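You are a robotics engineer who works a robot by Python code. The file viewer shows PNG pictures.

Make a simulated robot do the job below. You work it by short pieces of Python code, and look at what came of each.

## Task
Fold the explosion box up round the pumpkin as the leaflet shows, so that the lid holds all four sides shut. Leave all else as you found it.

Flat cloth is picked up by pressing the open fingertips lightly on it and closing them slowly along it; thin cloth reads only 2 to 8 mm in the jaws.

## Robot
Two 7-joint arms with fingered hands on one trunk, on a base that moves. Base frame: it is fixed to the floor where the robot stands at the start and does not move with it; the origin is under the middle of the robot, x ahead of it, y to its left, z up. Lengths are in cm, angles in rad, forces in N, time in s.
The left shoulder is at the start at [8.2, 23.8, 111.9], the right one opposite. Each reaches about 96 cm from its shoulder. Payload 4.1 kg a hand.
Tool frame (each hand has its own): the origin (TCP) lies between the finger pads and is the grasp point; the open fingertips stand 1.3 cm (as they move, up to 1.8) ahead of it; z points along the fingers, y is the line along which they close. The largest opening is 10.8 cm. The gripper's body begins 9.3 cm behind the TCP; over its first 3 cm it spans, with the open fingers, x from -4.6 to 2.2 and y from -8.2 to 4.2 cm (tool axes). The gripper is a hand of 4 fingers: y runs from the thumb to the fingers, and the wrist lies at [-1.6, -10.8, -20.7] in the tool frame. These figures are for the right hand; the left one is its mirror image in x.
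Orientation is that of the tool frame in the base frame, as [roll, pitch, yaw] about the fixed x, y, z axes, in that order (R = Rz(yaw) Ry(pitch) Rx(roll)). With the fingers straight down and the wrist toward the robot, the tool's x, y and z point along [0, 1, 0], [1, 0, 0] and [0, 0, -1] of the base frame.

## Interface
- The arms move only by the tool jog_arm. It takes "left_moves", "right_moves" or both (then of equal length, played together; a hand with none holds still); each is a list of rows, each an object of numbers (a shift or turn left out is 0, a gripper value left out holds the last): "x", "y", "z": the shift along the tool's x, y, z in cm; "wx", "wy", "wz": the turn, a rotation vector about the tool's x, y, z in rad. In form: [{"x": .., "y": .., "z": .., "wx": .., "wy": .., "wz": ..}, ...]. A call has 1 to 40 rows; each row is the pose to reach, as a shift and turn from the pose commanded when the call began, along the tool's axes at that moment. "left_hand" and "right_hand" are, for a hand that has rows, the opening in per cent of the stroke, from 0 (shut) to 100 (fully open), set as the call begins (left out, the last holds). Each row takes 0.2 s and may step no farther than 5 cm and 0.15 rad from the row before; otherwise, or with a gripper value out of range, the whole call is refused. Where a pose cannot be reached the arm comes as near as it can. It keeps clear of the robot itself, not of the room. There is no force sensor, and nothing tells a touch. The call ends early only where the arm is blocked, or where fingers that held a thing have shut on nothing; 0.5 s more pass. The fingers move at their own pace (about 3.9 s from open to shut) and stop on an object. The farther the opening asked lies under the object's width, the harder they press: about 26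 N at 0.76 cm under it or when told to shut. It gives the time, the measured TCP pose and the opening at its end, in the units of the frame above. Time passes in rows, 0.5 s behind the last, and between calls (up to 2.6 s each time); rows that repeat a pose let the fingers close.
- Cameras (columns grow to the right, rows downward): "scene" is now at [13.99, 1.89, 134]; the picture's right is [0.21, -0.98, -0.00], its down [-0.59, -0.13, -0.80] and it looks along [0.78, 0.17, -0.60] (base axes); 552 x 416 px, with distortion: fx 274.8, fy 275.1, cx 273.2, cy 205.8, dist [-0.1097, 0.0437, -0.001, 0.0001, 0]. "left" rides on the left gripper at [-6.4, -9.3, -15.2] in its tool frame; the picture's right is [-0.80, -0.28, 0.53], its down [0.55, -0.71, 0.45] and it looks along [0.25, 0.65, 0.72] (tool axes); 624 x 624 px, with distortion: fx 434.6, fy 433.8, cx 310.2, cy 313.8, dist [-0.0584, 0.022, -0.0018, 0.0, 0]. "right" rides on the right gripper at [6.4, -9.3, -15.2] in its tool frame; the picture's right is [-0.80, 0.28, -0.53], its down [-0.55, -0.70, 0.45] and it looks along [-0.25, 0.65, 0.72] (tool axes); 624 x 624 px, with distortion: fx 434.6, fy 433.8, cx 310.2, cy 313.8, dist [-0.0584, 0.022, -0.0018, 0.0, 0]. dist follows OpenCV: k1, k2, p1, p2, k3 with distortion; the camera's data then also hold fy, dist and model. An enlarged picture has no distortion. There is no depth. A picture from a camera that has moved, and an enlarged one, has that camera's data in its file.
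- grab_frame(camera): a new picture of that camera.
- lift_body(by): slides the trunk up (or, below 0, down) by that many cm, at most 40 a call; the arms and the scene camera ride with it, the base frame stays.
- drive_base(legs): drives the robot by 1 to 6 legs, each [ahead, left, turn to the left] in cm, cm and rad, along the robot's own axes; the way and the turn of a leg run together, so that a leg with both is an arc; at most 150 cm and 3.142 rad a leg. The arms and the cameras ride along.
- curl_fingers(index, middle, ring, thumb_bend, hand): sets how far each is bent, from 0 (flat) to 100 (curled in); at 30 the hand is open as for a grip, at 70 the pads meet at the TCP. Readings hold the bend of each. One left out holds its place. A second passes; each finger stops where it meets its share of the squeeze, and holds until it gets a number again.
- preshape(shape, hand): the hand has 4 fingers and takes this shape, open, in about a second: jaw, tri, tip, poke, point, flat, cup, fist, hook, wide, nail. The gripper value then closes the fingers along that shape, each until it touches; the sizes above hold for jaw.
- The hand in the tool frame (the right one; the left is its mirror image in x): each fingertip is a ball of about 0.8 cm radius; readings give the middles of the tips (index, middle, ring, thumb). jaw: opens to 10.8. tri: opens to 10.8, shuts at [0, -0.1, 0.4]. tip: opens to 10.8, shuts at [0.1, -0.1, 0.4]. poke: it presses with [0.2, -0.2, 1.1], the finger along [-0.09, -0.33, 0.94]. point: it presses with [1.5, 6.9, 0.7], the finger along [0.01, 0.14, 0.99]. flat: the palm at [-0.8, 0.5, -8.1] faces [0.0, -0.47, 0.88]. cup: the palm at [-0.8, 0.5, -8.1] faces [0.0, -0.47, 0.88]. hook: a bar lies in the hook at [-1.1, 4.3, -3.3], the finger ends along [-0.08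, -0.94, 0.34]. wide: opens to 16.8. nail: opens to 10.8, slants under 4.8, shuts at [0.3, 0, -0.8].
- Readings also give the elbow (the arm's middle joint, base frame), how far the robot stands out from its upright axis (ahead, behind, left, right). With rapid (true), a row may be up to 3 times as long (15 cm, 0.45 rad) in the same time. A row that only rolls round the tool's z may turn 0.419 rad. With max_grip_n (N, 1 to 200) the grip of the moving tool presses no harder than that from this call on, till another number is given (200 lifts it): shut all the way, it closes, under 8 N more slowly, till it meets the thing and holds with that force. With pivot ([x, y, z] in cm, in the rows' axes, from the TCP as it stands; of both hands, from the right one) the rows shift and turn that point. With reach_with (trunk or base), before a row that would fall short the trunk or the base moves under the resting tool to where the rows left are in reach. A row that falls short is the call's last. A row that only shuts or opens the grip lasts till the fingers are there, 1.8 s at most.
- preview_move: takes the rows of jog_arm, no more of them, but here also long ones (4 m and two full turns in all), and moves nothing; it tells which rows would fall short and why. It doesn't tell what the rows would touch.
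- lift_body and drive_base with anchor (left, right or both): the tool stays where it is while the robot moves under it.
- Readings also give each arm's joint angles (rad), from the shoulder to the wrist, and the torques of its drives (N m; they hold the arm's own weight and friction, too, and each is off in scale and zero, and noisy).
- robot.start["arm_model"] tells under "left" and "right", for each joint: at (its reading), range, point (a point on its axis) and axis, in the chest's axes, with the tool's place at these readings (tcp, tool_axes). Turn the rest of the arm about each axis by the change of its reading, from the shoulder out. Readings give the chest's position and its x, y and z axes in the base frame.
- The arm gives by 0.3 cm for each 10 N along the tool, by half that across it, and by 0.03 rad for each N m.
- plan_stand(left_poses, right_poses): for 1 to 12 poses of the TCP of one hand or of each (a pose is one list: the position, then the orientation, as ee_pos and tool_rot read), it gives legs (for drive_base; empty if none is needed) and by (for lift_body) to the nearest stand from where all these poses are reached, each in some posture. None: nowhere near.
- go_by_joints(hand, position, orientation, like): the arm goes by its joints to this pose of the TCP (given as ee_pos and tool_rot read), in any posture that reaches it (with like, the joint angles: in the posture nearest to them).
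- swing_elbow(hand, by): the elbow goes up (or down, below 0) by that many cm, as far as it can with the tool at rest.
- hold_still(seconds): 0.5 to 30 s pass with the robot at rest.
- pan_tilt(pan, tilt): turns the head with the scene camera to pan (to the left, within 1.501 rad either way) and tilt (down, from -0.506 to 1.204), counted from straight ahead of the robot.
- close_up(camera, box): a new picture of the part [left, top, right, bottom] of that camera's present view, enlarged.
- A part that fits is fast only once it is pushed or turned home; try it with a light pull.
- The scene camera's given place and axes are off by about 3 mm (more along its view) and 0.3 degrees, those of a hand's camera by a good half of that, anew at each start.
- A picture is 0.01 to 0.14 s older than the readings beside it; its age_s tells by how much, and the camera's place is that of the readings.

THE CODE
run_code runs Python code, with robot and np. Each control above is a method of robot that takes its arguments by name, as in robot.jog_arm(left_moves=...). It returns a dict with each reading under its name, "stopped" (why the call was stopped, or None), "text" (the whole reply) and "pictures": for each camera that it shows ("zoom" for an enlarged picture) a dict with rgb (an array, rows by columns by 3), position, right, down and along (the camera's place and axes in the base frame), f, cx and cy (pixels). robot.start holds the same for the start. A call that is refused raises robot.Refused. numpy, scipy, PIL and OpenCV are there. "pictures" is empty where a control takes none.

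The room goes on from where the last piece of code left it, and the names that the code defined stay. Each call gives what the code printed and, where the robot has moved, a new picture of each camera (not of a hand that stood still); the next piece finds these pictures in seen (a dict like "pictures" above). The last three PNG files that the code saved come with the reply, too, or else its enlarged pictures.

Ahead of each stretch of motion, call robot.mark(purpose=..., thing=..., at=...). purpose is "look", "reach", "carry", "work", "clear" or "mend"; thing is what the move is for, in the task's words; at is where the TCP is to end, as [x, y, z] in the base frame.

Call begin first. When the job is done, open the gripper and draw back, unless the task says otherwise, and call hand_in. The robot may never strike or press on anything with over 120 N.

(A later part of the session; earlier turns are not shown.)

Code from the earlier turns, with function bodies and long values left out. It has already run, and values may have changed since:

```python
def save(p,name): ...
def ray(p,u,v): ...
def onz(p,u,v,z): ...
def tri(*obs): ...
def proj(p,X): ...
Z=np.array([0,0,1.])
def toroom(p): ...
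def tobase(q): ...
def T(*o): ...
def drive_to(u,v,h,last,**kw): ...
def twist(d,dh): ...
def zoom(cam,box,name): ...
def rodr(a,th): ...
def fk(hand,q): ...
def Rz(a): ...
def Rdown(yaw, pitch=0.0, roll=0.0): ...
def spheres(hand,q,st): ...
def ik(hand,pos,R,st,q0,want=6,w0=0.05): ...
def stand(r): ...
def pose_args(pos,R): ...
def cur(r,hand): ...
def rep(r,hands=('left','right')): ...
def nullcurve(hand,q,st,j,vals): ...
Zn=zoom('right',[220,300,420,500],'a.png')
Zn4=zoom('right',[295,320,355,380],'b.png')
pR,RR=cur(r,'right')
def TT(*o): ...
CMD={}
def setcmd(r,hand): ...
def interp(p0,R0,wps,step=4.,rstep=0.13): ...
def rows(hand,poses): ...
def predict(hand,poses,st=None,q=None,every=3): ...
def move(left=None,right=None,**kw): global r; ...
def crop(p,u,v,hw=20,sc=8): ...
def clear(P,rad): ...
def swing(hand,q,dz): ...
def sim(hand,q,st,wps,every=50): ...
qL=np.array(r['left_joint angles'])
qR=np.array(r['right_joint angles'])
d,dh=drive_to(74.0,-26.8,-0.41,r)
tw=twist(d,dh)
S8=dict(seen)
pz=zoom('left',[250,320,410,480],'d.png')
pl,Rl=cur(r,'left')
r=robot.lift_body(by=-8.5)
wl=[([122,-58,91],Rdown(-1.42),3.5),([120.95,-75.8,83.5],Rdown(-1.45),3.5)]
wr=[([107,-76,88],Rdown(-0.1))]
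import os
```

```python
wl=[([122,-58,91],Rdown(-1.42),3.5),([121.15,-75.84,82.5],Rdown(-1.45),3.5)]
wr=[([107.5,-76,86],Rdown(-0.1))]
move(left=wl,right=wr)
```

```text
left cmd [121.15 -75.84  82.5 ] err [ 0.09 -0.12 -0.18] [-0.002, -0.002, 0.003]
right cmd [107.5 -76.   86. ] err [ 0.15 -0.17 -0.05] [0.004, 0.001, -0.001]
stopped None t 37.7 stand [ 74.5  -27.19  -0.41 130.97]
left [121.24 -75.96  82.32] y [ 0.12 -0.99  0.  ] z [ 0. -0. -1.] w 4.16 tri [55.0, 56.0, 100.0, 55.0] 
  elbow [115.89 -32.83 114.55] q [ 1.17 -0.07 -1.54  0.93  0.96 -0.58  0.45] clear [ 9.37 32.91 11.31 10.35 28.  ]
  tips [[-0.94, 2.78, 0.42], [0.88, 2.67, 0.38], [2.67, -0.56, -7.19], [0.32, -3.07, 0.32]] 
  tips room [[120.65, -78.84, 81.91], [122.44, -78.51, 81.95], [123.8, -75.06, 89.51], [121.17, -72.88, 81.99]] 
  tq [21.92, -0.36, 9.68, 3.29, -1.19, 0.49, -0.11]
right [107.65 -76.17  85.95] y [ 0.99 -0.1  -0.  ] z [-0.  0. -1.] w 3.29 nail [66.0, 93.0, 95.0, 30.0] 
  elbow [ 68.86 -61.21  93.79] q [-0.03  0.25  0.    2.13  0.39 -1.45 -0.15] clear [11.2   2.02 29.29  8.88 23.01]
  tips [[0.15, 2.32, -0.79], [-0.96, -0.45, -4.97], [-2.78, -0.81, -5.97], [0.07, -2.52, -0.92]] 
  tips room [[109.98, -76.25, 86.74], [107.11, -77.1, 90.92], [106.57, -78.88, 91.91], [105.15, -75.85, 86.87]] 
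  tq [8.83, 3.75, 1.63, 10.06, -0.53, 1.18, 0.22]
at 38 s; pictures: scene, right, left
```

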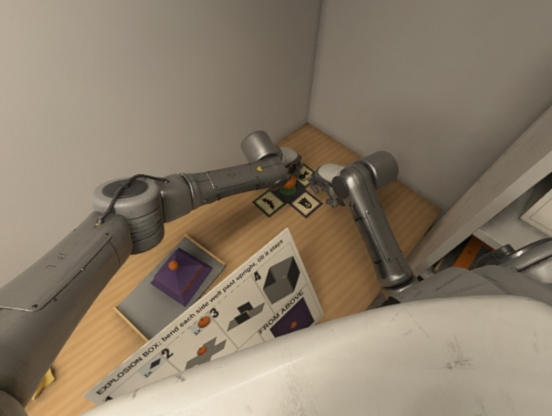

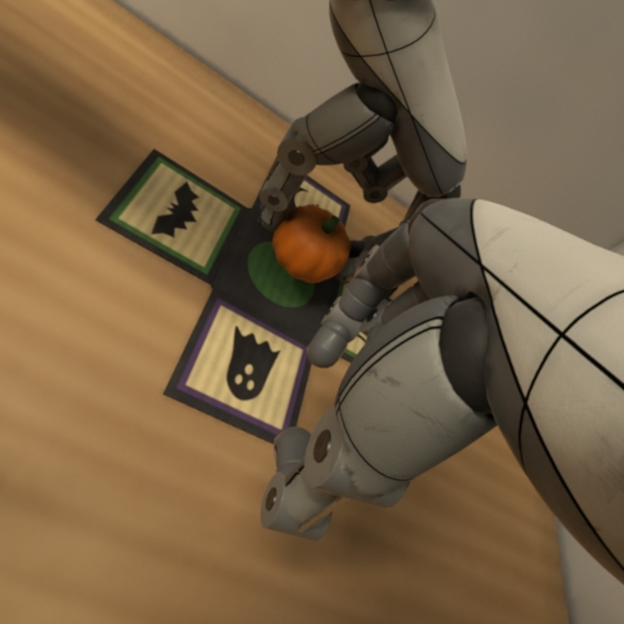

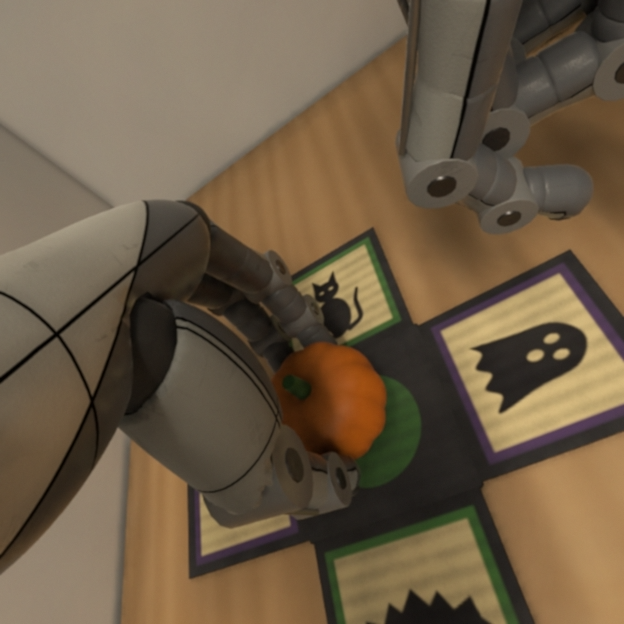

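```python
S9=dict(seen)
Z9n=zoom('left',[465,130,605,270],'a.png')
Z9r=zoom('right',[90,140,400,450],'b.png')
print('stem',T((S9['right'],333,221.5),(S9['left'],289,381)))
for uv in [(155,149),(96,219),(164,393),(213,289),(252,209)]: print(toroom(onz(S9['right'],*uv,78.07)))
for uv in [(572,250),(373,228),(189,578),(483,487),(417,324)]: print(toroom(onz(S9['left'],*uv,78.07)))
print(T((S9['right'],212,287),(S9['left'],483,487)))
```

```text
stem (array([120.93, -76.  ,  84.7 ]), [0.09, 0.09])
[125.2  -63.64  78.07]
[116.92 -63.55  78.07]
[108.69 -71.7   78.07]
[116.56 -71.73  78.07]
[125.27 -71.82  78.07]
[108.6  -79.9   78.07]
[116.81 -88.05  78.07]
[133.18 -71.86  78.07]
[116.69 -71.56  78.07]
[116.62 -80.1   78.07]
(array([116.7 , -71.6 ,  78.01]), [0.02, 0.02])
at 38 s; pictures: a.png, b.png
```

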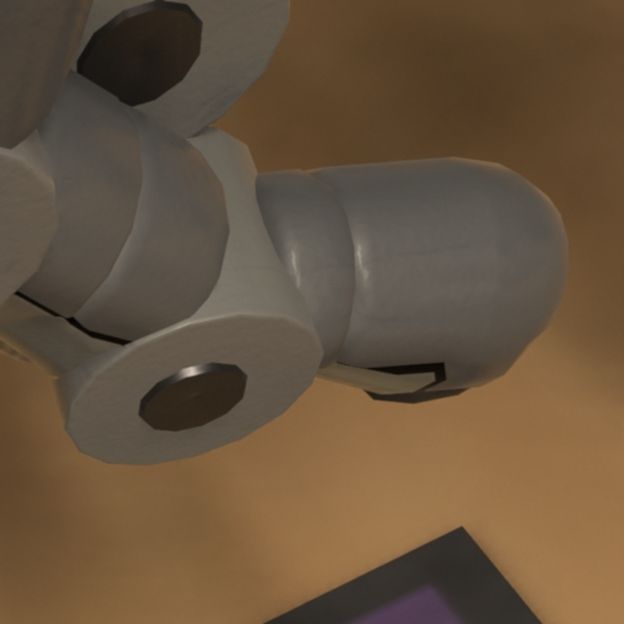

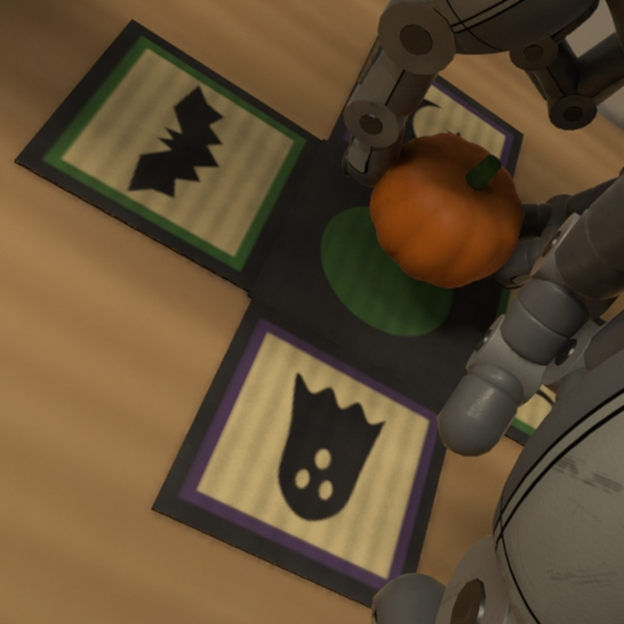

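```python
def intool(p,pp,RR_):
    q=dict(p);q['position']=(toroom(p['position'])-pp)@RR_
    for k in('right','down','along'):q[k]=toroom(p[k])@RR_
    return q
a=intool(Zn4,pR,RR);b=intool(Z9n,*cur(r,'right'));a2=intool(Zn,pR,RR)
print('nail corner',tri((a,137,398),(b,467,390)),'ball',tri((a,303,325),(b,452,272)),'dip',tri((a2,345,27),(b,194,397)))
print('ball r',115/Z9n['f']*np.linalg.norm(b['position']-[.15,2.32,-.79]))
move(left=[([121.1,-75.75,81.2],Rdown(-1.45),1.5),([121.1,-75.75,80.55],Rdown(-1.45),.4)])
robot.mark(purpose='clear',thing='pumpkin',at=list(tobase([121.1,-75.75,85])))
move(left=[CMD['left']],left_hand=60)
robot.mark(purpose='reach',thing='left side of the box, to hold it down',at=list(tobase([120.5,-61.5,78.3])))
move(left=[([121.1,-75.75,85],Rdown(-1.45),2.5),([120.7,-69,85],Rdown(-1.5,.04)),([120.7,-61.5,81],Rdown(-1.55,.04))])
```

```text
nail corner (array([0.26, 2.34, 0.23]), [0.04, 0.04]) ball (array([ 0.13,  2.3 , -0.88]), [0.08, 0.08]) dip (array([ 0.79,  4.02, -1.59]), [0.07, 0.07])
ball r 0.8959386870142965
left cmd [121.1  -75.75  80.55] err [ 0.12 -0.    0.02] [-0.002, -0.002, 0.003]
stopped None t 39.4 stand [ 74.47 -27.23  -0.41 130.97]
left [121.22 -75.75  80.57] y [ 0.12 -0.99  0.  ] z [ 0. -0. -1.] w 4.2 tri [55.0, 56.0, 100.0, 55.0] 
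  elbow [115.2  -33.2  114.34] q [ 1.18 -0.09 -1.62  0.87  1.01 -0.52  0.45] clear [ 9.18 32.89 11.34  8.53 28.06]
  tips [[-0.91, 2.83, 0.42], [0.88, 2.67, 0.38], [2.67, -0.56, -7.19], [0.32, -3.07, 0.32]] 
  tips room [[120.66, -78.67, 80.16], [122.42, -78.29, 80.2], [123.78, -74.85, 87.76], [121.15, -72.67, 80.24]] 
  tq [21.86, 0.21, 9.39, 2.83, -1.22, 0.37, -0.1]
left cmd [121.1  -75.75  80.55] err [ 0.12 -0.01  0.02] [-0.002, -0.002, 0.003]
stopped None t 40.8 stand [ 74.47 -27.23  -0.41 130.97]
left [121.22 -75.76  80.57] y [ 0.12 -0.99  0.  ] z [ 0. -0. -1.] w 6.47 tri [46.0, 46.0, 96.0, 46.0] 
  elbow [115.2  -33.2  114.34] q [ 1.18 -0.09 -1.62  0.87  1.01 -0.52  0.45] clear [ 9.18 32.89 11.34  8.53 28.06]
  tips [[-0.96, 4.04, 0.47], [0.88, 3.97, 0.36], [2.76, -0.69, -6.12], [0.42, -4.07, 0.29]] 
  tips room [[120.77, -79.89, 80.11], [122.59, -79.59, 80.22], [123.86, -74.72, 86.69], [121.14, -71.67, 80.27]] 
  tq [21.81, 0.15, 9.28, 2.97, -1.22, 0.39, -0.07]
left cmd [120.7 -61.5  81. ] err [-0.12  0.12 -0.03] [0.005, 0.0, -0.001]
stopped None t 43.3 stand [ 74.5  -27.13  -0.41 130.92]
left [120.58 -61.38  80.97] y [ 0.02 -1.   -0.04] z [-0.    0.04 -1.  ] w 6.53 tri [46.0, 46.0, 95.0, 46.0] 
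  elbow [124.43 -19.72 114.92] q [ 1.11  0.33 -1.67  1.5   0.74 -0.61  0.64] clear [ 9.25 37.89  7.06  8.87 41.89]
  tips [[-0.96, 4.04, 0.47], [0.88, 3.97, 0.36], [2.68, -0.66, -5.99], [0.42, -4.07, 0.29]] 
  tips room [[119.7, -65.41, 80.32], [121.54, -65.31, 80.43], [123.25, -60.93, 86.98], [120.92, -57.29, 80.86]] 
  tq [21.86, 2.72, 11.45, 3.92, -1.22, 0.34, -0.12]
at 43 s; pictures: scene, left
```

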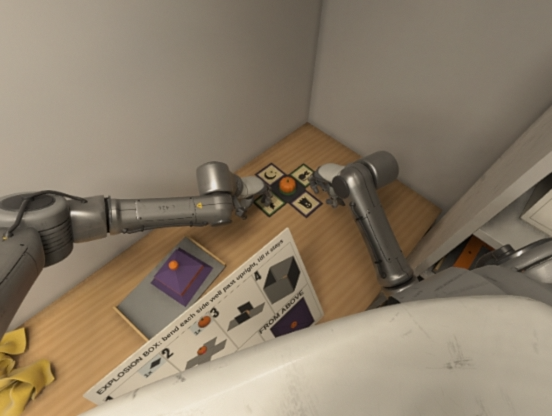

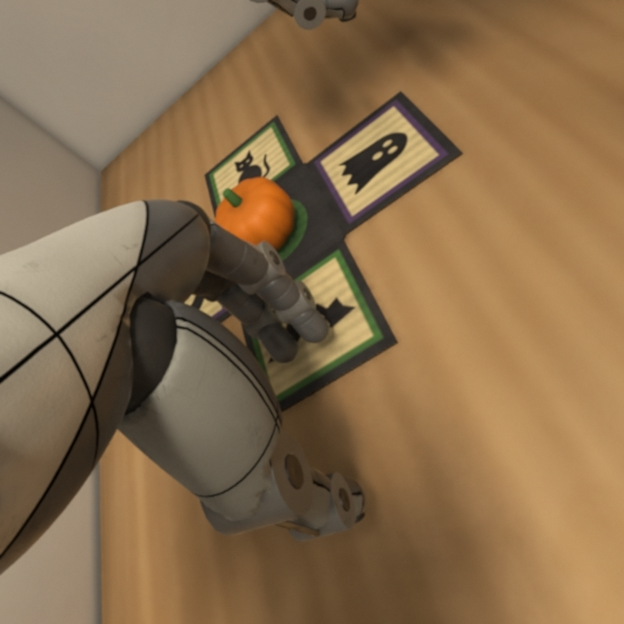

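```python
NT=np.array([0.05,-2.45,0.15]);NI=np.array([0.15,2.3,0.22])
def at(N,p,R,stp=4.): return (np.array(p,float)-R@N,R,stp)
Rn=Rdown(-0.1,-0.1)
robot.mark(purpose='reach',thing='near side of the box',at=list(tobase(at(NT,[107.9,-75.7,77.8],Rn)[0])))
setcmd(r,'left');setcmd(r,'right')
move(left=[([120.6,-61.4,79.8],Rdown(-1.55,.04),1.2),([120.6,-61.4,79.05],Rdown(-1.55,.04),.4)],
     right=[at(NT,[107.8,-75.7,79],Rn,3),at(NT,[107.8,-75.7,77.8],Rn,.5)])
def zat(cam,pt,hw,name):
    p=robot.grab_frame(camera=cam)['pictures'][cam];u,v=proj(p,tobase(pt))[0];H,W=p['rgb'].shape[:2]
    hv=hw*H/W;u=np.clip(u,hw,W-hw);v=np.clip(v,hv,H-hv)
    return zoom(cam,[u-hw,v-hv,u+hw,v+hv],name)
Za=zat('left',[109.5,-75.7,78.5],70,'a.png');Zb=zat('right',[108.5,-75.7,78],70,'b.png')
```

```text
left cmd [120.6  -61.4   79.05] err [ 0.26 -0.14  0.42] [-0.021, -0.001, -0.001]
right cmd [110.21 -75.99  78.19] err [-0.15  0.13 -0.02] [0.001, -0.002, 0.002]
stopped None t 45.0 stand [ 74.23 -26.93  -0.41 130.89]
left [120.86 -61.54  79.47] y [ 0.02 -1.   -0.02] z [ 0.    0.02 -1.  ] w 6.48 tri [46.0, 47.0, 95.0, 46.0] 
  elbow [123.53 -19.12 113.59] q [ 1.08  0.32 -1.67  1.46  0.71 -0.57  0.63] clear [ 8.97 38.11  7.97  7.32 42.13]
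  tips [[-0.94, 3.9, 0.39], [0.89, 3.88, 0.38], [2.68, -0.66, -5.99], [0.42, -4.07, 0.29]] 
  tips room [[120.0, -65.45, 79.01], [121.82, -65.39, 79.02], [123.52, -60.94, 85.47], [121.2, -57.46, 79.26]] 
  tq [18.22, 2.36, 8.34, 2.58, -0.64, -0.57, -0.17]
right [110.06 -75.86  78.17] y [ 0.99 -0.1   0.1 ] z [ 0.1  -0.01 -0.99] w 3.31 nail [66.0, 93.0, 95.0, 30.0] 
  elbow [ 67.5  -59.6   93.74] q [-0.08  0.23 -0.06  1.92  0.39 -1.09 -0.22] clear [ 9.    3.36 27.99  5.58 23.59]
  tips [[0.15, 2.32, -0.79], [-0.96, -0.45, -4.97], [-2.78, -0.81, -5.97], [-0.04, -2.37, -0.87]] 
  tips room [[112.29, -75.93, 79.19], [109.02, -76.73, 83.07], [108.38, -78.5, 84.02], [107.62, -75.66, 78.8]] 
  tq [8.25, 4.32, 1.6, 10.39, -0.57, 1.08, 0.18]
at 45 s; pictures: scene, right, left, a.png, b.png
```

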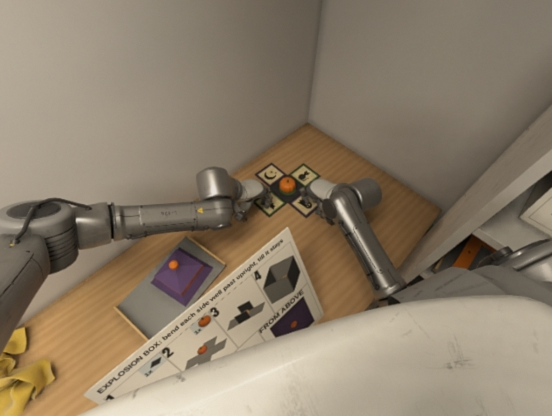

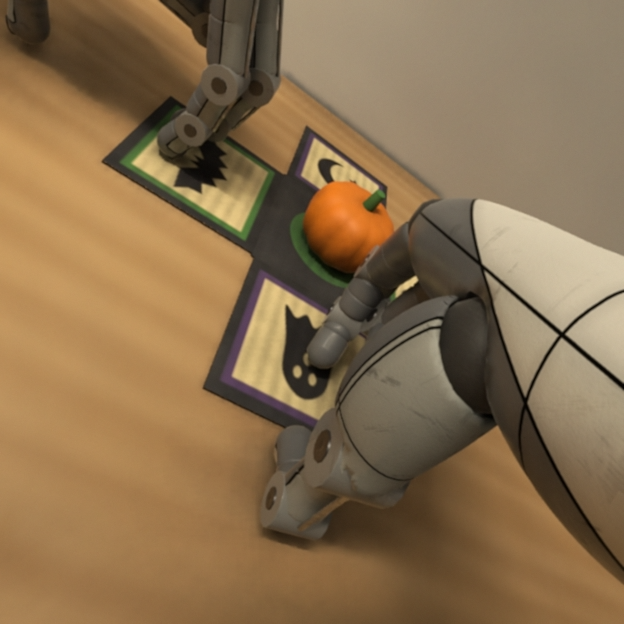

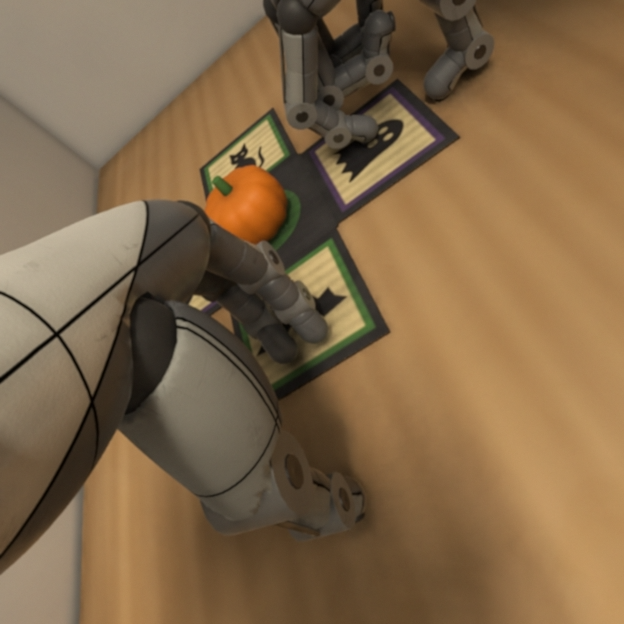

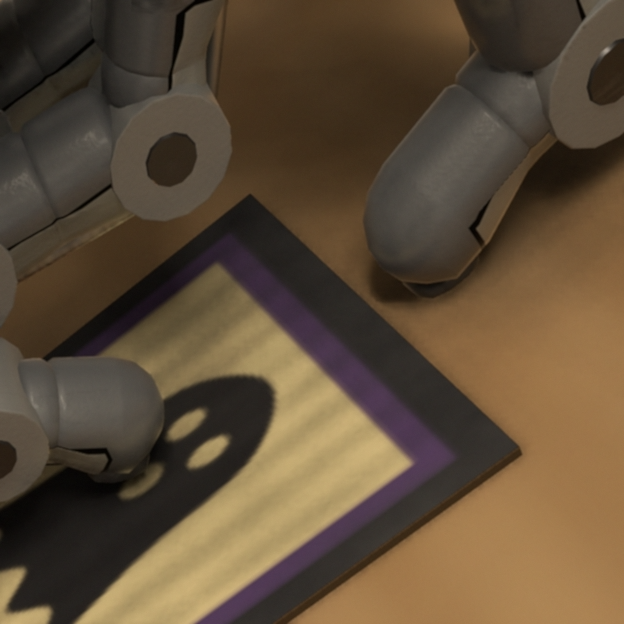

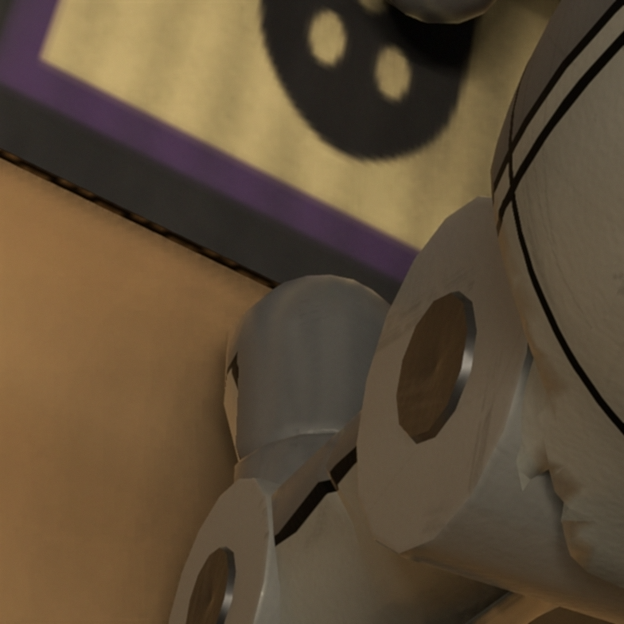

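```python
def onax(p,u,v,ax,val):
    o,d=ray(p,u,v);o=toroom(o);d=toroom(d);return o+d*(val-o[ax])/d[ax]
print('ball',onax(Za,424,224,1,-75.66),proj(Za,tobase([107.62,-75.66,78.8])))
for vv in(-75.2,-75.4,-75.6):print('nail',onax(Za,425,297,1,vv),onax(Za,438,295,1,vv),onax(Za,402,283,1,vv-.6))
print('corner',toroom(onz(Za,521,450,78.07)),toroom(onz(Za,250,194,78.07)),onax(Za,521,457,1,toroom(onz(Za,521,450,78.07))[1]))
print(T((Za,521,450),(seen['right'],203.5,387)))
```

```text
ball [107.75 -75.66  78.65] [[428.82 207.71]]
nail [108.19 -75.2   78.04] [108.03 -75.2   77.94] [108.24 -75.8   78.01]
nail [108.13 -75.4   77.89] [107.97 -75.4   77.79] [108.19 -76.    77.86]
nail [108.08 -75.6   77.74] [107.92 -75.6   77.64] [108.13 -76.2   77.72]
corner [108.77 -71.55  78.07] [108.74 -79.77  78.07] [108.8  -71.55  77.98]
(array([108.71, -71.56,  77.99]), [0.07, 0.07])
at 45 s; pictures: none, as the robot has not moved
```

```python
robot.mark(purpose='work',thing='near side of the box',at=list(tobase([122,-75.9,85])))
p0=CMD['right'][0].copy()
move(right=[(p0+[0.1,0,-.3],Rn),(p0+[1.0,0,-.3],Rn,.25)])
Za=zat('left',[109.5,-75.7,78.5],70,'a.png');Zb=zat('right',[108.5,-74.5,78],70,'b.png')
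```

```text
right cmd [111.21 -75.99  77.89] err [-0.43  0.06  0.47] [-0.002, 0.004, 0.001]
stopped None t 46.5 stand [ 74.17 -26.91  -0.41 131.  ]
right [110.78 -75.93  78.36] y [ 0.99 -0.1   0.1 ] z [ 0.1  -0.01 -1.  ] w 3.37 nail [66.0, 93.0, 95.0, 26.0] 
  elbow [ 68.47 -59.78  93.72] q [-0.05  0.23 -0.07  1.9   0.38 -1.09 -0.21] clear [ 8.76  3.42 27.03  5.65 23.58]
  tips [[0.15, 2.32, -0.79], [-0.96, -0.45, -4.97], [-2.78, -0.81, -5.97], [-0.14, -2.76, -0.85]] 
  tips room [[113.02, -76.0, 79.37], [109.76, -76.79, 83.27], [109.13, -78.55, 84.23], [107.95, -75.79, 78.94]] 
  tq [8.24, 3.03, -0.2, 4.71, -0.01, 1.21, 0.13]
at 46 s; pictures: scene, right, a.png, b.png
```

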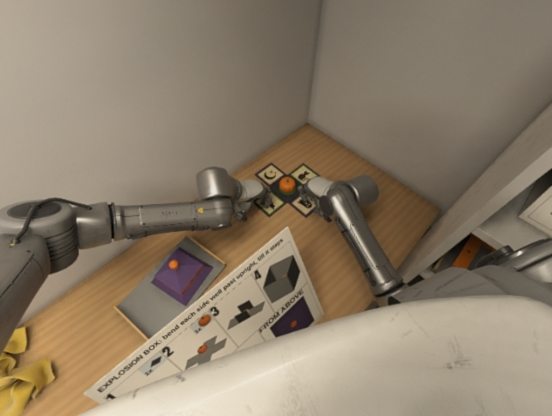

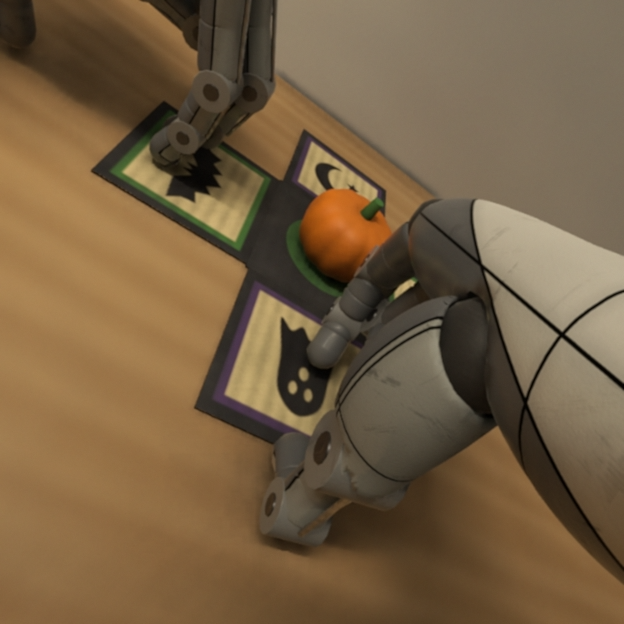

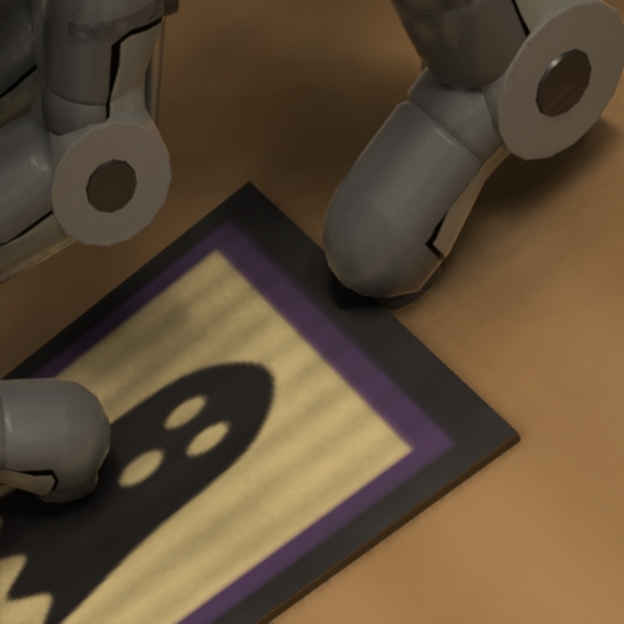

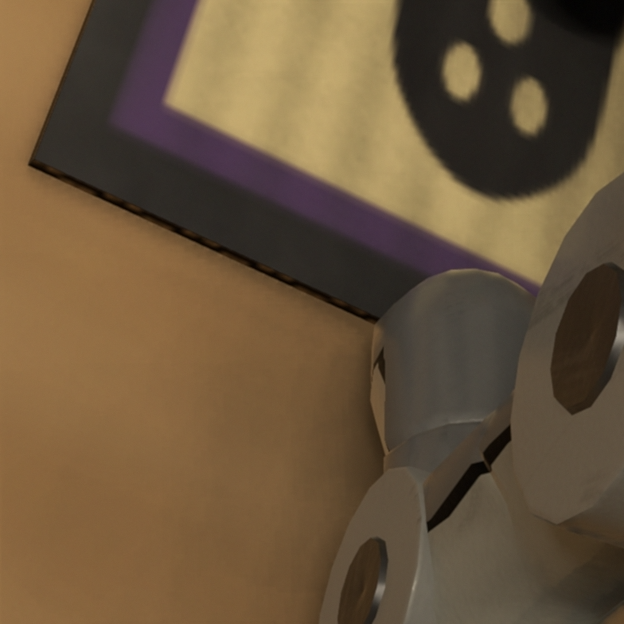

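```python
pc=CMD['right'][0].copy()
pe=pc+[-0.5,0,0.42]   # TCP command at which the nail just touches edge and table
def arc(pe,d,th,pre,Lr=8.0):
    d=np.array(d,float);return pe+d*(Lr-(Lr-pre)*np.cos(th))+Z*(Lr-pre)*np.sin(th)
move(right=[(pc+[0.05,0,.2],Rn)]+[(arc(pe,[1,0,0],np.radians(a),.5),Rn) for a in (0,2,5,10,17,25)])
Za=zat('left',[110.5,-75.7,80],80,'a.png')
```

```text
right cmd [111.91 -75.99  81.48] err [-0.25 -0.03 -0.  ] [-0.0, -0.002, 0.002]
stopped None t 48.4 stand [ 74.31 -26.95  -0.41 130.88]
right [111.65 -76.02  81.48] y [ 0.99 -0.1   0.1 ] z [ 0.1  -0.01 -0.99] w 3.16 nail [66.0, 93.0, 95.0, 30.0] 
  elbow [ 69.09 -60.47  93.68] q [-0.03  0.24 -0.06  1.96  0.38 -1.17 -0.17] clear [ 9.2   2.89 26.19  8.66 23.51]
  tips [[0.15, 2.32, -0.79], [-0.96, -0.45, -4.97], [-2.78, -0.81, -5.97], [-0.01, -2.45, -0.86]] 
  tips room [[113.89, -76.09, 82.5], [110.61, -76.88, 86.38], [109.98, -78.65, 87.34], [109.14, -75.78, 82.09]] 
  tq [9.7, 4.68, 1.95, 10.57, -0.56, 1.42, 0.11]
at 48 s; pictures: scene, right, a.png
```

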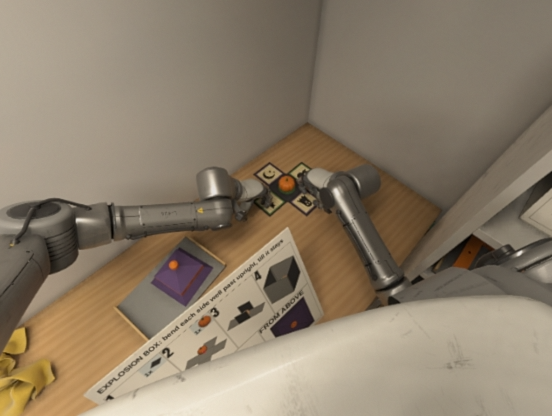

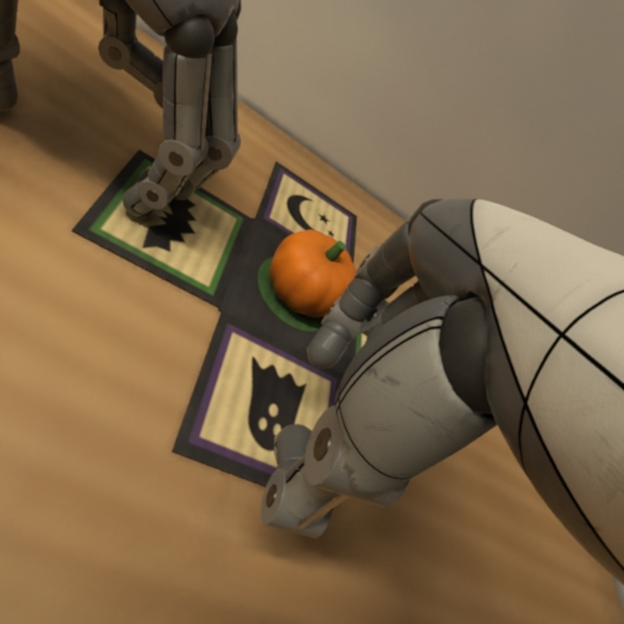

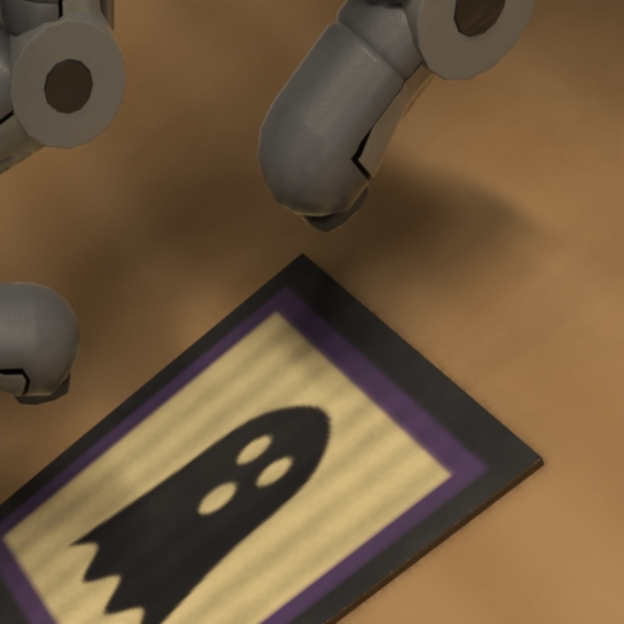

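```python
print('corner',toroom(onz(Za,544,461,78.07)),toroom(onz(Za,302,254,78.07)))
for uv in [(139,150),(73,230),(172,451),(276,162),(356,214)]: print(toroom(onz(seen['right'],*uv,78.07)))
pr,Rr=cur(r,'right')
b=intool(Za,pr,Rr)
def onax0(p,u,v,ax,val):
    o,d=ray(p,u,v);return o+d*(val-o[ax])/d[ax]
print('ball',onax0(b,316,160,0,0),'nail',[onax0(b,*uv,0,x) for uv,x in (((325,233),.4),((303,217),-.3),((343,225),.45),((368,187),.45))])
Zc=zat('left',[109.3,-75.7,81.7],30,'a.png')
print(robot.grab_frame(camera='left')['text'][:600])
```

```text
corner [109.1  -72.17  78.07] [109.4  -80.42  78.07]
[125.29 -63.57  78.07]
[117.07 -63.89  78.07]
[109.12 -72.31  78.07]
[133.73 -71.49  78.07]
[134.33 -79.58  78.07]
ball [ 0.   -2.13 -0.6 ] nail [array([ 0.4 , -1.88,  0.18]), array([-0.3 , -1.76,  0.2 ]), array([ 0.45, -2.14,  0.19]), array([ 0.45, -2.61, -0.11])]
taken
at 48 s; pictures: a.png
```

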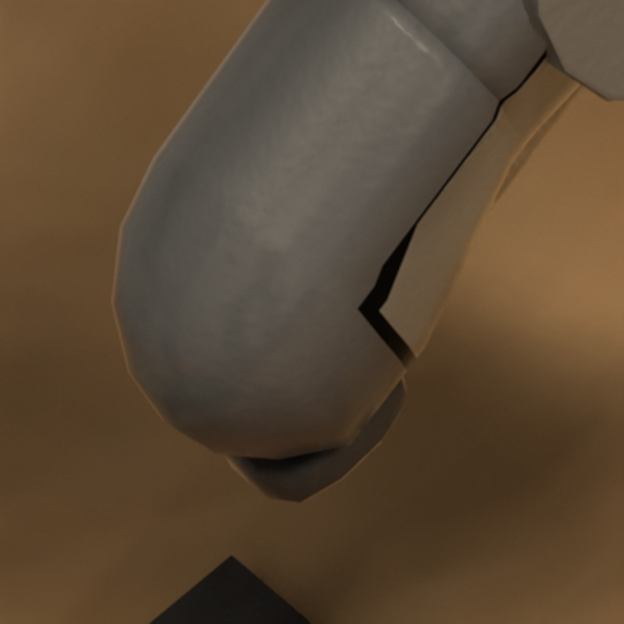

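```python
robot.mark(purpose='mend',thing='near side of the box, held more firmly',at=list(tobase([112,-75.9,78.2])))
Rl=Rdown(-1.55,.035);Rn=Rdown(-0.05,-0.08)
move(left=[([120.7,-61.5,80.3],Rl),([121.0,-67.5,80.3],Rl,2),([121.0,-67.5,79.4],Rl),([121.0,-67.5,78.45],Rl,.5)],left_hand=37,
     right=[([110.3,-75.9,79.3],Rn),([110.3,-75.9,78.15],Rn,.6)])
move(right=[([112.3,-75.85,78.15],Rn,.35)])
Za=zat('left',[110.5,-75.2,78.5],80,'a.png');Zb=zat('right',[109.5,-74.5,78],70,'b.png')
```

```text
left cmd [121.   -67.5   78.45] err [ 0.16 -0.38  0.82] [-0.017, 0.002, 0.003]
right cmd [110.3  -75.9   78.15] err [-0.3  -0.01  0.12] [-0.003, -0.002, 0.002]
stopped None t 50.5 stand [ 74.19 -26.97  -0.41 131.06]
left [121.16 -67.88  79.27] y [ 0.02 -1.   -0.02] z [-0.    0.02 -1.  ] w 4.02 tri [58.0, 57.0, 95.0, 55.0] 
  elbow [121.32 -26.25 114.42] q [ 1.14  0.14 -1.68  1.21  0.9  -0.51  0.51] clear [10.69 35.75 10.63  7.23 35.74]
  tips [[-0.91, 2.41, 0.32], [1.0, 2.57, 0.32], [2.72, -0.78, -5.9], [0.13, -2.84, 0.36]] 
  tips room [[120.3, -70.3, 78.91], [122.22, -70.42, 78.9], [123.87, -67.14, 85.18], [121.22, -65.03, 78.96]] 
  tq [13.35, 2.16, 4.98, 2.11, -0.15, -1.26, -0.3]
right [110.   -75.91  78.27] y [ 1.   -0.05  0.08] z [ 0.08 -0.01 -1.  ] w 3.24 nail [66.0, 93.0, 95.0, 29.0] 
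  elbow [ 67.72 -61.05  93.86] q [-0.06  0.27 -0.07  1.91  0.43 -1.11 -0.24] clear [ 9.93  2.15 27.7   5.73 22.99]
  tips [[0.15, 2.32, -0.79], [-0.96, -0.45, -4.97], [-2.78, -0.81, -5.97], [-0.01, -2.45, -0.86]] 
  tips room [[112.25, -75.86, 79.25], [109.1, -76.81, 83.19], [108.57, -78.6, 84.16], [107.49, -75.79, 78.92]] 
  tq [8.25, 4.55, 1.27, 8.99, -0.31, 0.9, 0.22]
right cmd [112.3  -75.85  78.15] err [-0.49  0.1   0.22] [-0.003, 0.004, -0.003]
stopped None t 52.2 stand [ 74.04 -26.96  -0.41 130.93]
right [111.81 -75.75  78.37] y [ 1.   -0.05  0.08] z [ 0.08 -0.01 -1.  ] w 3.7 nail [66.0, 93.0, 95.0, 24.0] 
  elbow [ 69.36 -61.01  94.23] q [-0.02  0.26 -0.09  1.87  0.41 -1.11 -0.22] clear [ 9.35  2.31 25.95  5.66 23.1 ]
  tips [[0.15, 2.32, -0.79], [-0.96, -0.45, -4.97], [-2.78, -0.81, -5.97], [-0.12, -2.99, -0.81]] 
  tips room [[114.07, -75.72, 79.33], [110.93, -76.65, 83.29], [110.4, -78.44, 84.27], [108.77, -75.71, 78.95]] 
  tq [12.0, 3.19, 0.49, 8.63, 0.18, 2.37, 0.18]
at 52 s; pictures: scene, right, left, a.png, b.png
```

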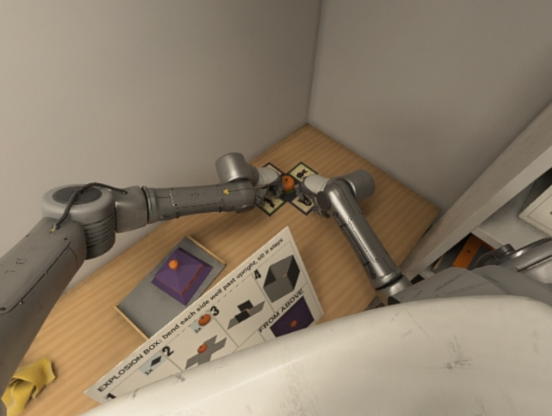

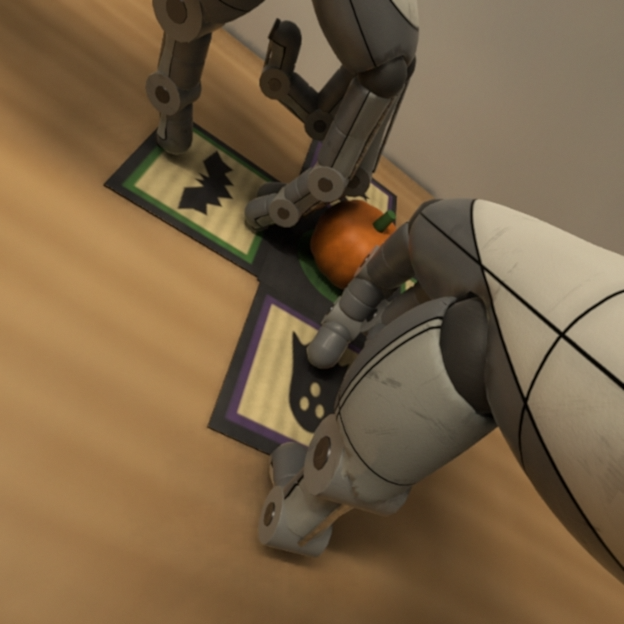

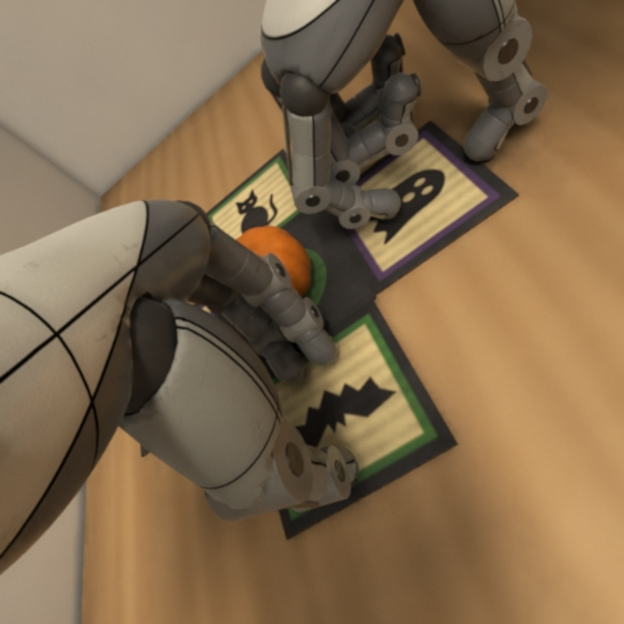

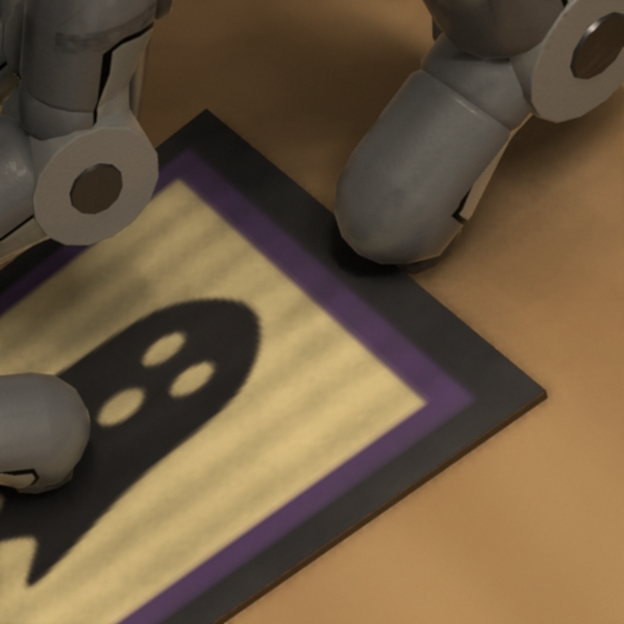

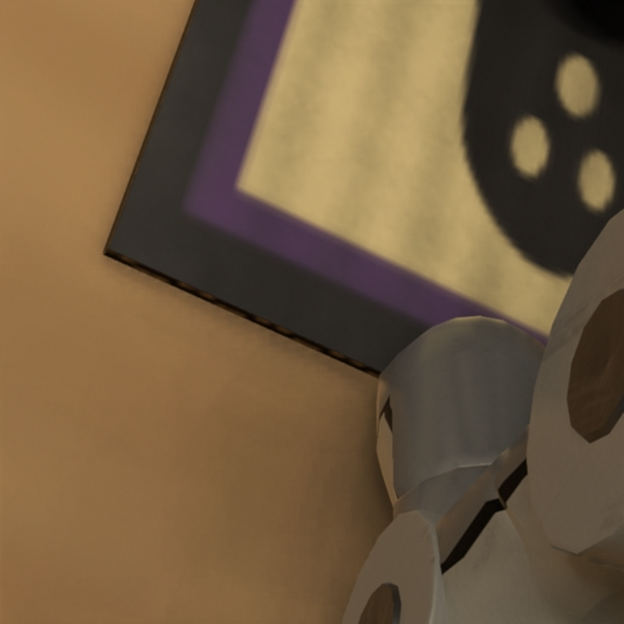

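```python
print('corner',toroom(onz(Za,547,393,78.05)),toroom(onz(Za,207,108,78.05)))
print('stem',T((seen['right'],391,215),(seen['scene'],287.5,181.5)))
pc=CMD['right'][0].copy();pe=pc+[-0.8,0,0.17]
def arc(pe,d,th,pre,Lr=8.0,prez=.25):
    d=np.array(d,float);return pe+d*(Lr-(Lr-pre)*np.cos(th))+Z*(Lr-prez)*np.sin(th)
robot.mark(purpose='work',thing='near side of the box',at=list(tobase([122,-75.9,85])))
move(right=[(arc(pe,[1,0,0],np.radians(a),.9),Rn) for a in (1,3,6,10,15)])
Za=zat('left',[110.5,-75.2,79.5],85,'a.png')
```

```text
corner [109.05 -72.34  78.05] [109.38 -80.57  78.05]
stem (array([120.16, -75.15,  83.32]), [0.4, 0.4])
right cmd [112.64 -75.85  80.33] err [-0.69 -0.25 -0.06] [-0.006, 0.004, 0.001]
stopped None t 53.7 stand [ 74.   -27.1   -0.41 130.89]
right [111.95 -76.1   80.27] y [ 1.   -0.05  0.08] z [ 0.08 -0.01 -1.  ] w 3.32 nail [66.0, 93.0, 95.0, 28.0] 
  elbow [ 69.57 -61.33  93.84] q [-0.01  0.26 -0.07  1.92  0.41 -1.17 -0.21] clear [ 9.82  2.06 25.93  7.64 22.84]
  tips [[0.15, 2.32, -0.79], [-0.96, -0.45, -4.97], [-2.78, -0.81, -5.97], [-0.1, -2.47, -0.88]] 
  tips room [[114.21, -76.05, 81.23], [111.08, -76.99, 85.2], [110.56, -78.78, 86.18], [109.42, -76.07, 80.96]] 
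  tq [15.82, 1.42, -1.16, 12.14, 1.68, 3.6, 0.5]
at 54 s; pictures: scene, right, a.png
```

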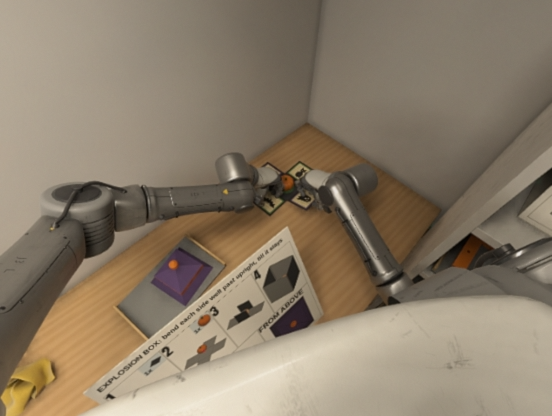

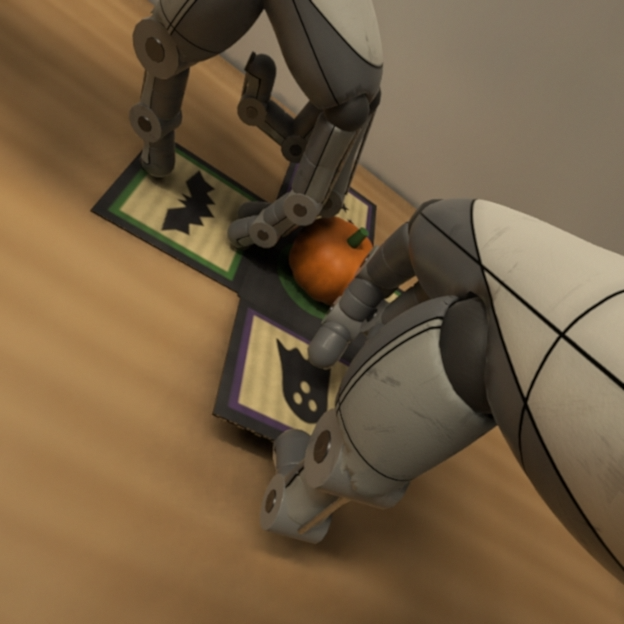

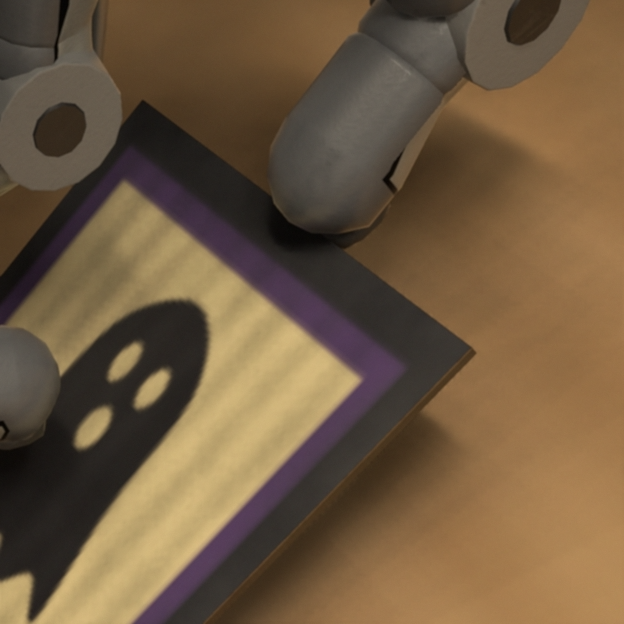

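```python
Lp=robot.grab_frame(camera='left')['pictures']['left']
print('left PIP',T((seen['right'],301,209),(Lp,278,272)),'MCP',T((seen['right'],347,108),(Lp,172,238)))
NN=np.array([-0.05,-2.2,0.0])
def edge(hinge,d,th,Lr=8.05):
    d=np.array(d,float);return np.array(hinge,float)-d*Lr*np.cos(th)+Z*Lr*np.sin(th)
dn=np.array([np.cos(.04),np.sin(.04),0]);hn=np.array([117.25,-75.6,78.0])
def wp(a):
    th=np.radians(a);return at(NN,edge(hn,dn,th)+dn*(.25+.3*np.cos(th))-Z*.15*np.sin(th),Rn)
print(wp(15)[0],CMD['right'][0])
move(right=[wp(a) for a in (20,28,37,46,55,64,73,82,91,100,108,114,118)])
Za=zat('left',[118,-74,83],130,'a.png');Zs=zat('scene',[120,-75.7,82],40,'b.png')
```

```text
left PIP (array([119.56, -71.89,  83.05]), [0.14, 0.14]) MCP (array([120.7 , -70.89,  87.79]), [0.07, 0.07])
[112.21 -75.95  80.22] [112.64 -75.85  80.33]
right cmd [123.33 -75.5   85.15] err [-0.1   0.22 -0.1 ] [0.001, 0.005, 0.001]
stopped None t 56.9 stand [ 74.34 -27.1   -0.41 130.9 ]
right [123.23 -75.29  85.05] y [ 1.   -0.05  0.07] z [ 0.07 -0.   -1.  ] w 3.0 nail [66.0, 93.0, 95.0, 26.0] 
  elbow [ 80.32 -63.91  95.82] q [ 0.26  0.23 -0.13  1.75  0.36 -1.24 -0.1 ] clear [ 8.09  1.8  14.51 10.7  23.51]
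  tips [[0.15, 2.32, -0.79], [-0.96, -0.45, -4.97], [-2.78, -0.81, -5.97], [-0.13, -2.48, -0.71]] 
  tips room [[125.49, -75.25, 86.01], [122.37, -76.21, 89.97], [121.84, -78.01, 90.94], [120.7, -75.3, 85.57]] 
  tq [15.94, 2.74, 1.76, 11.0, -0.83, 1.29, 0.14]
at 57 s; pictures: scene, right, a.png, b.png
```

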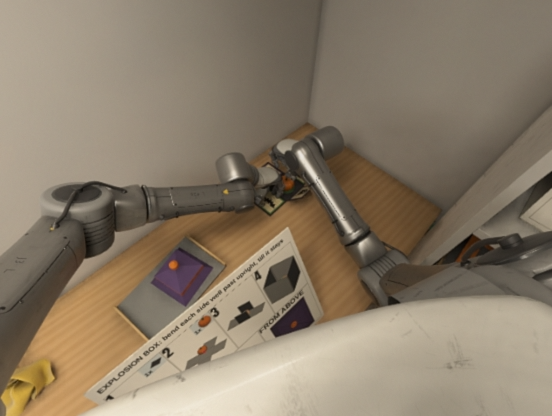

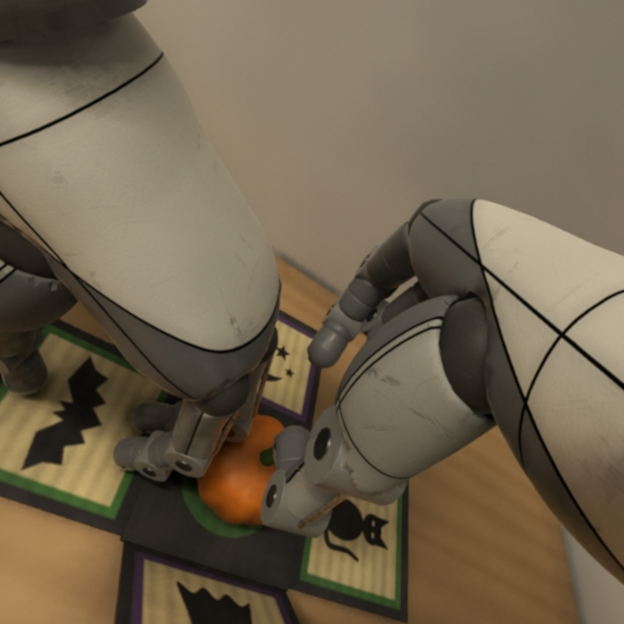

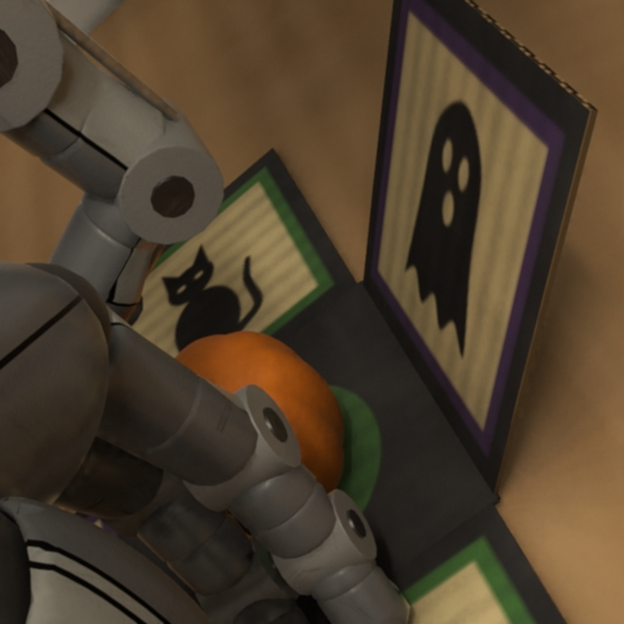

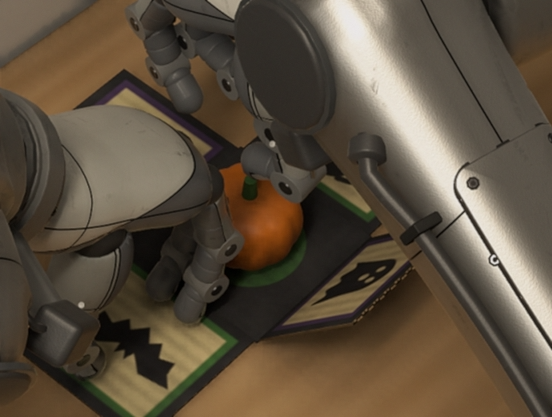

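```python
top=T((Za,596,110),(Zs,353,325));hl=T((Za,499,499),(Zs,260,342),(seen['right'],121,539));hr=T((Za,362,282),(seen['right'],289,589))
print(top,hl,hr);d=top[0]-hl[0];print(np.degrees(np.arctan2(d[2],-d[0])),np.linalg.norm(d))
print('pump',T((Zs,253,218),(seen['right'],254,470)),'stem',T((Zs,249,182),(seen['right'],275,453)))
for uv in [(125,70),(378,222)]: print(toroom(onz(Zs,*uv,78.03)))
print(toroom(onz(seen['right'],408,620,78.03)),toroom(onz(Za,274,149,78.03)))
```

```text
(array([112.27, -72.48,  84.16]), [0.03, 0.03]) (array([117.23, -71.98,  78.08]), [0.06, 0.13, 0.08]) (array([117.91, -80.66,  77.85]), [0.02, 0.02])
50.780271099210054 7.860448194480041
pump (array([122.1 , -76.45,  79.19]), [0.08, 0.08]) stem (array([121.74, -75.72,  82.76]), [0.01, 0.01])
[134.13 -79.3   78.03]
[118.22 -81.41  78.03]
[118.57 -88.59  78.03] [118.5  -88.35  78.03]
at 57 s; pictures: none, as the robot has not moved
```

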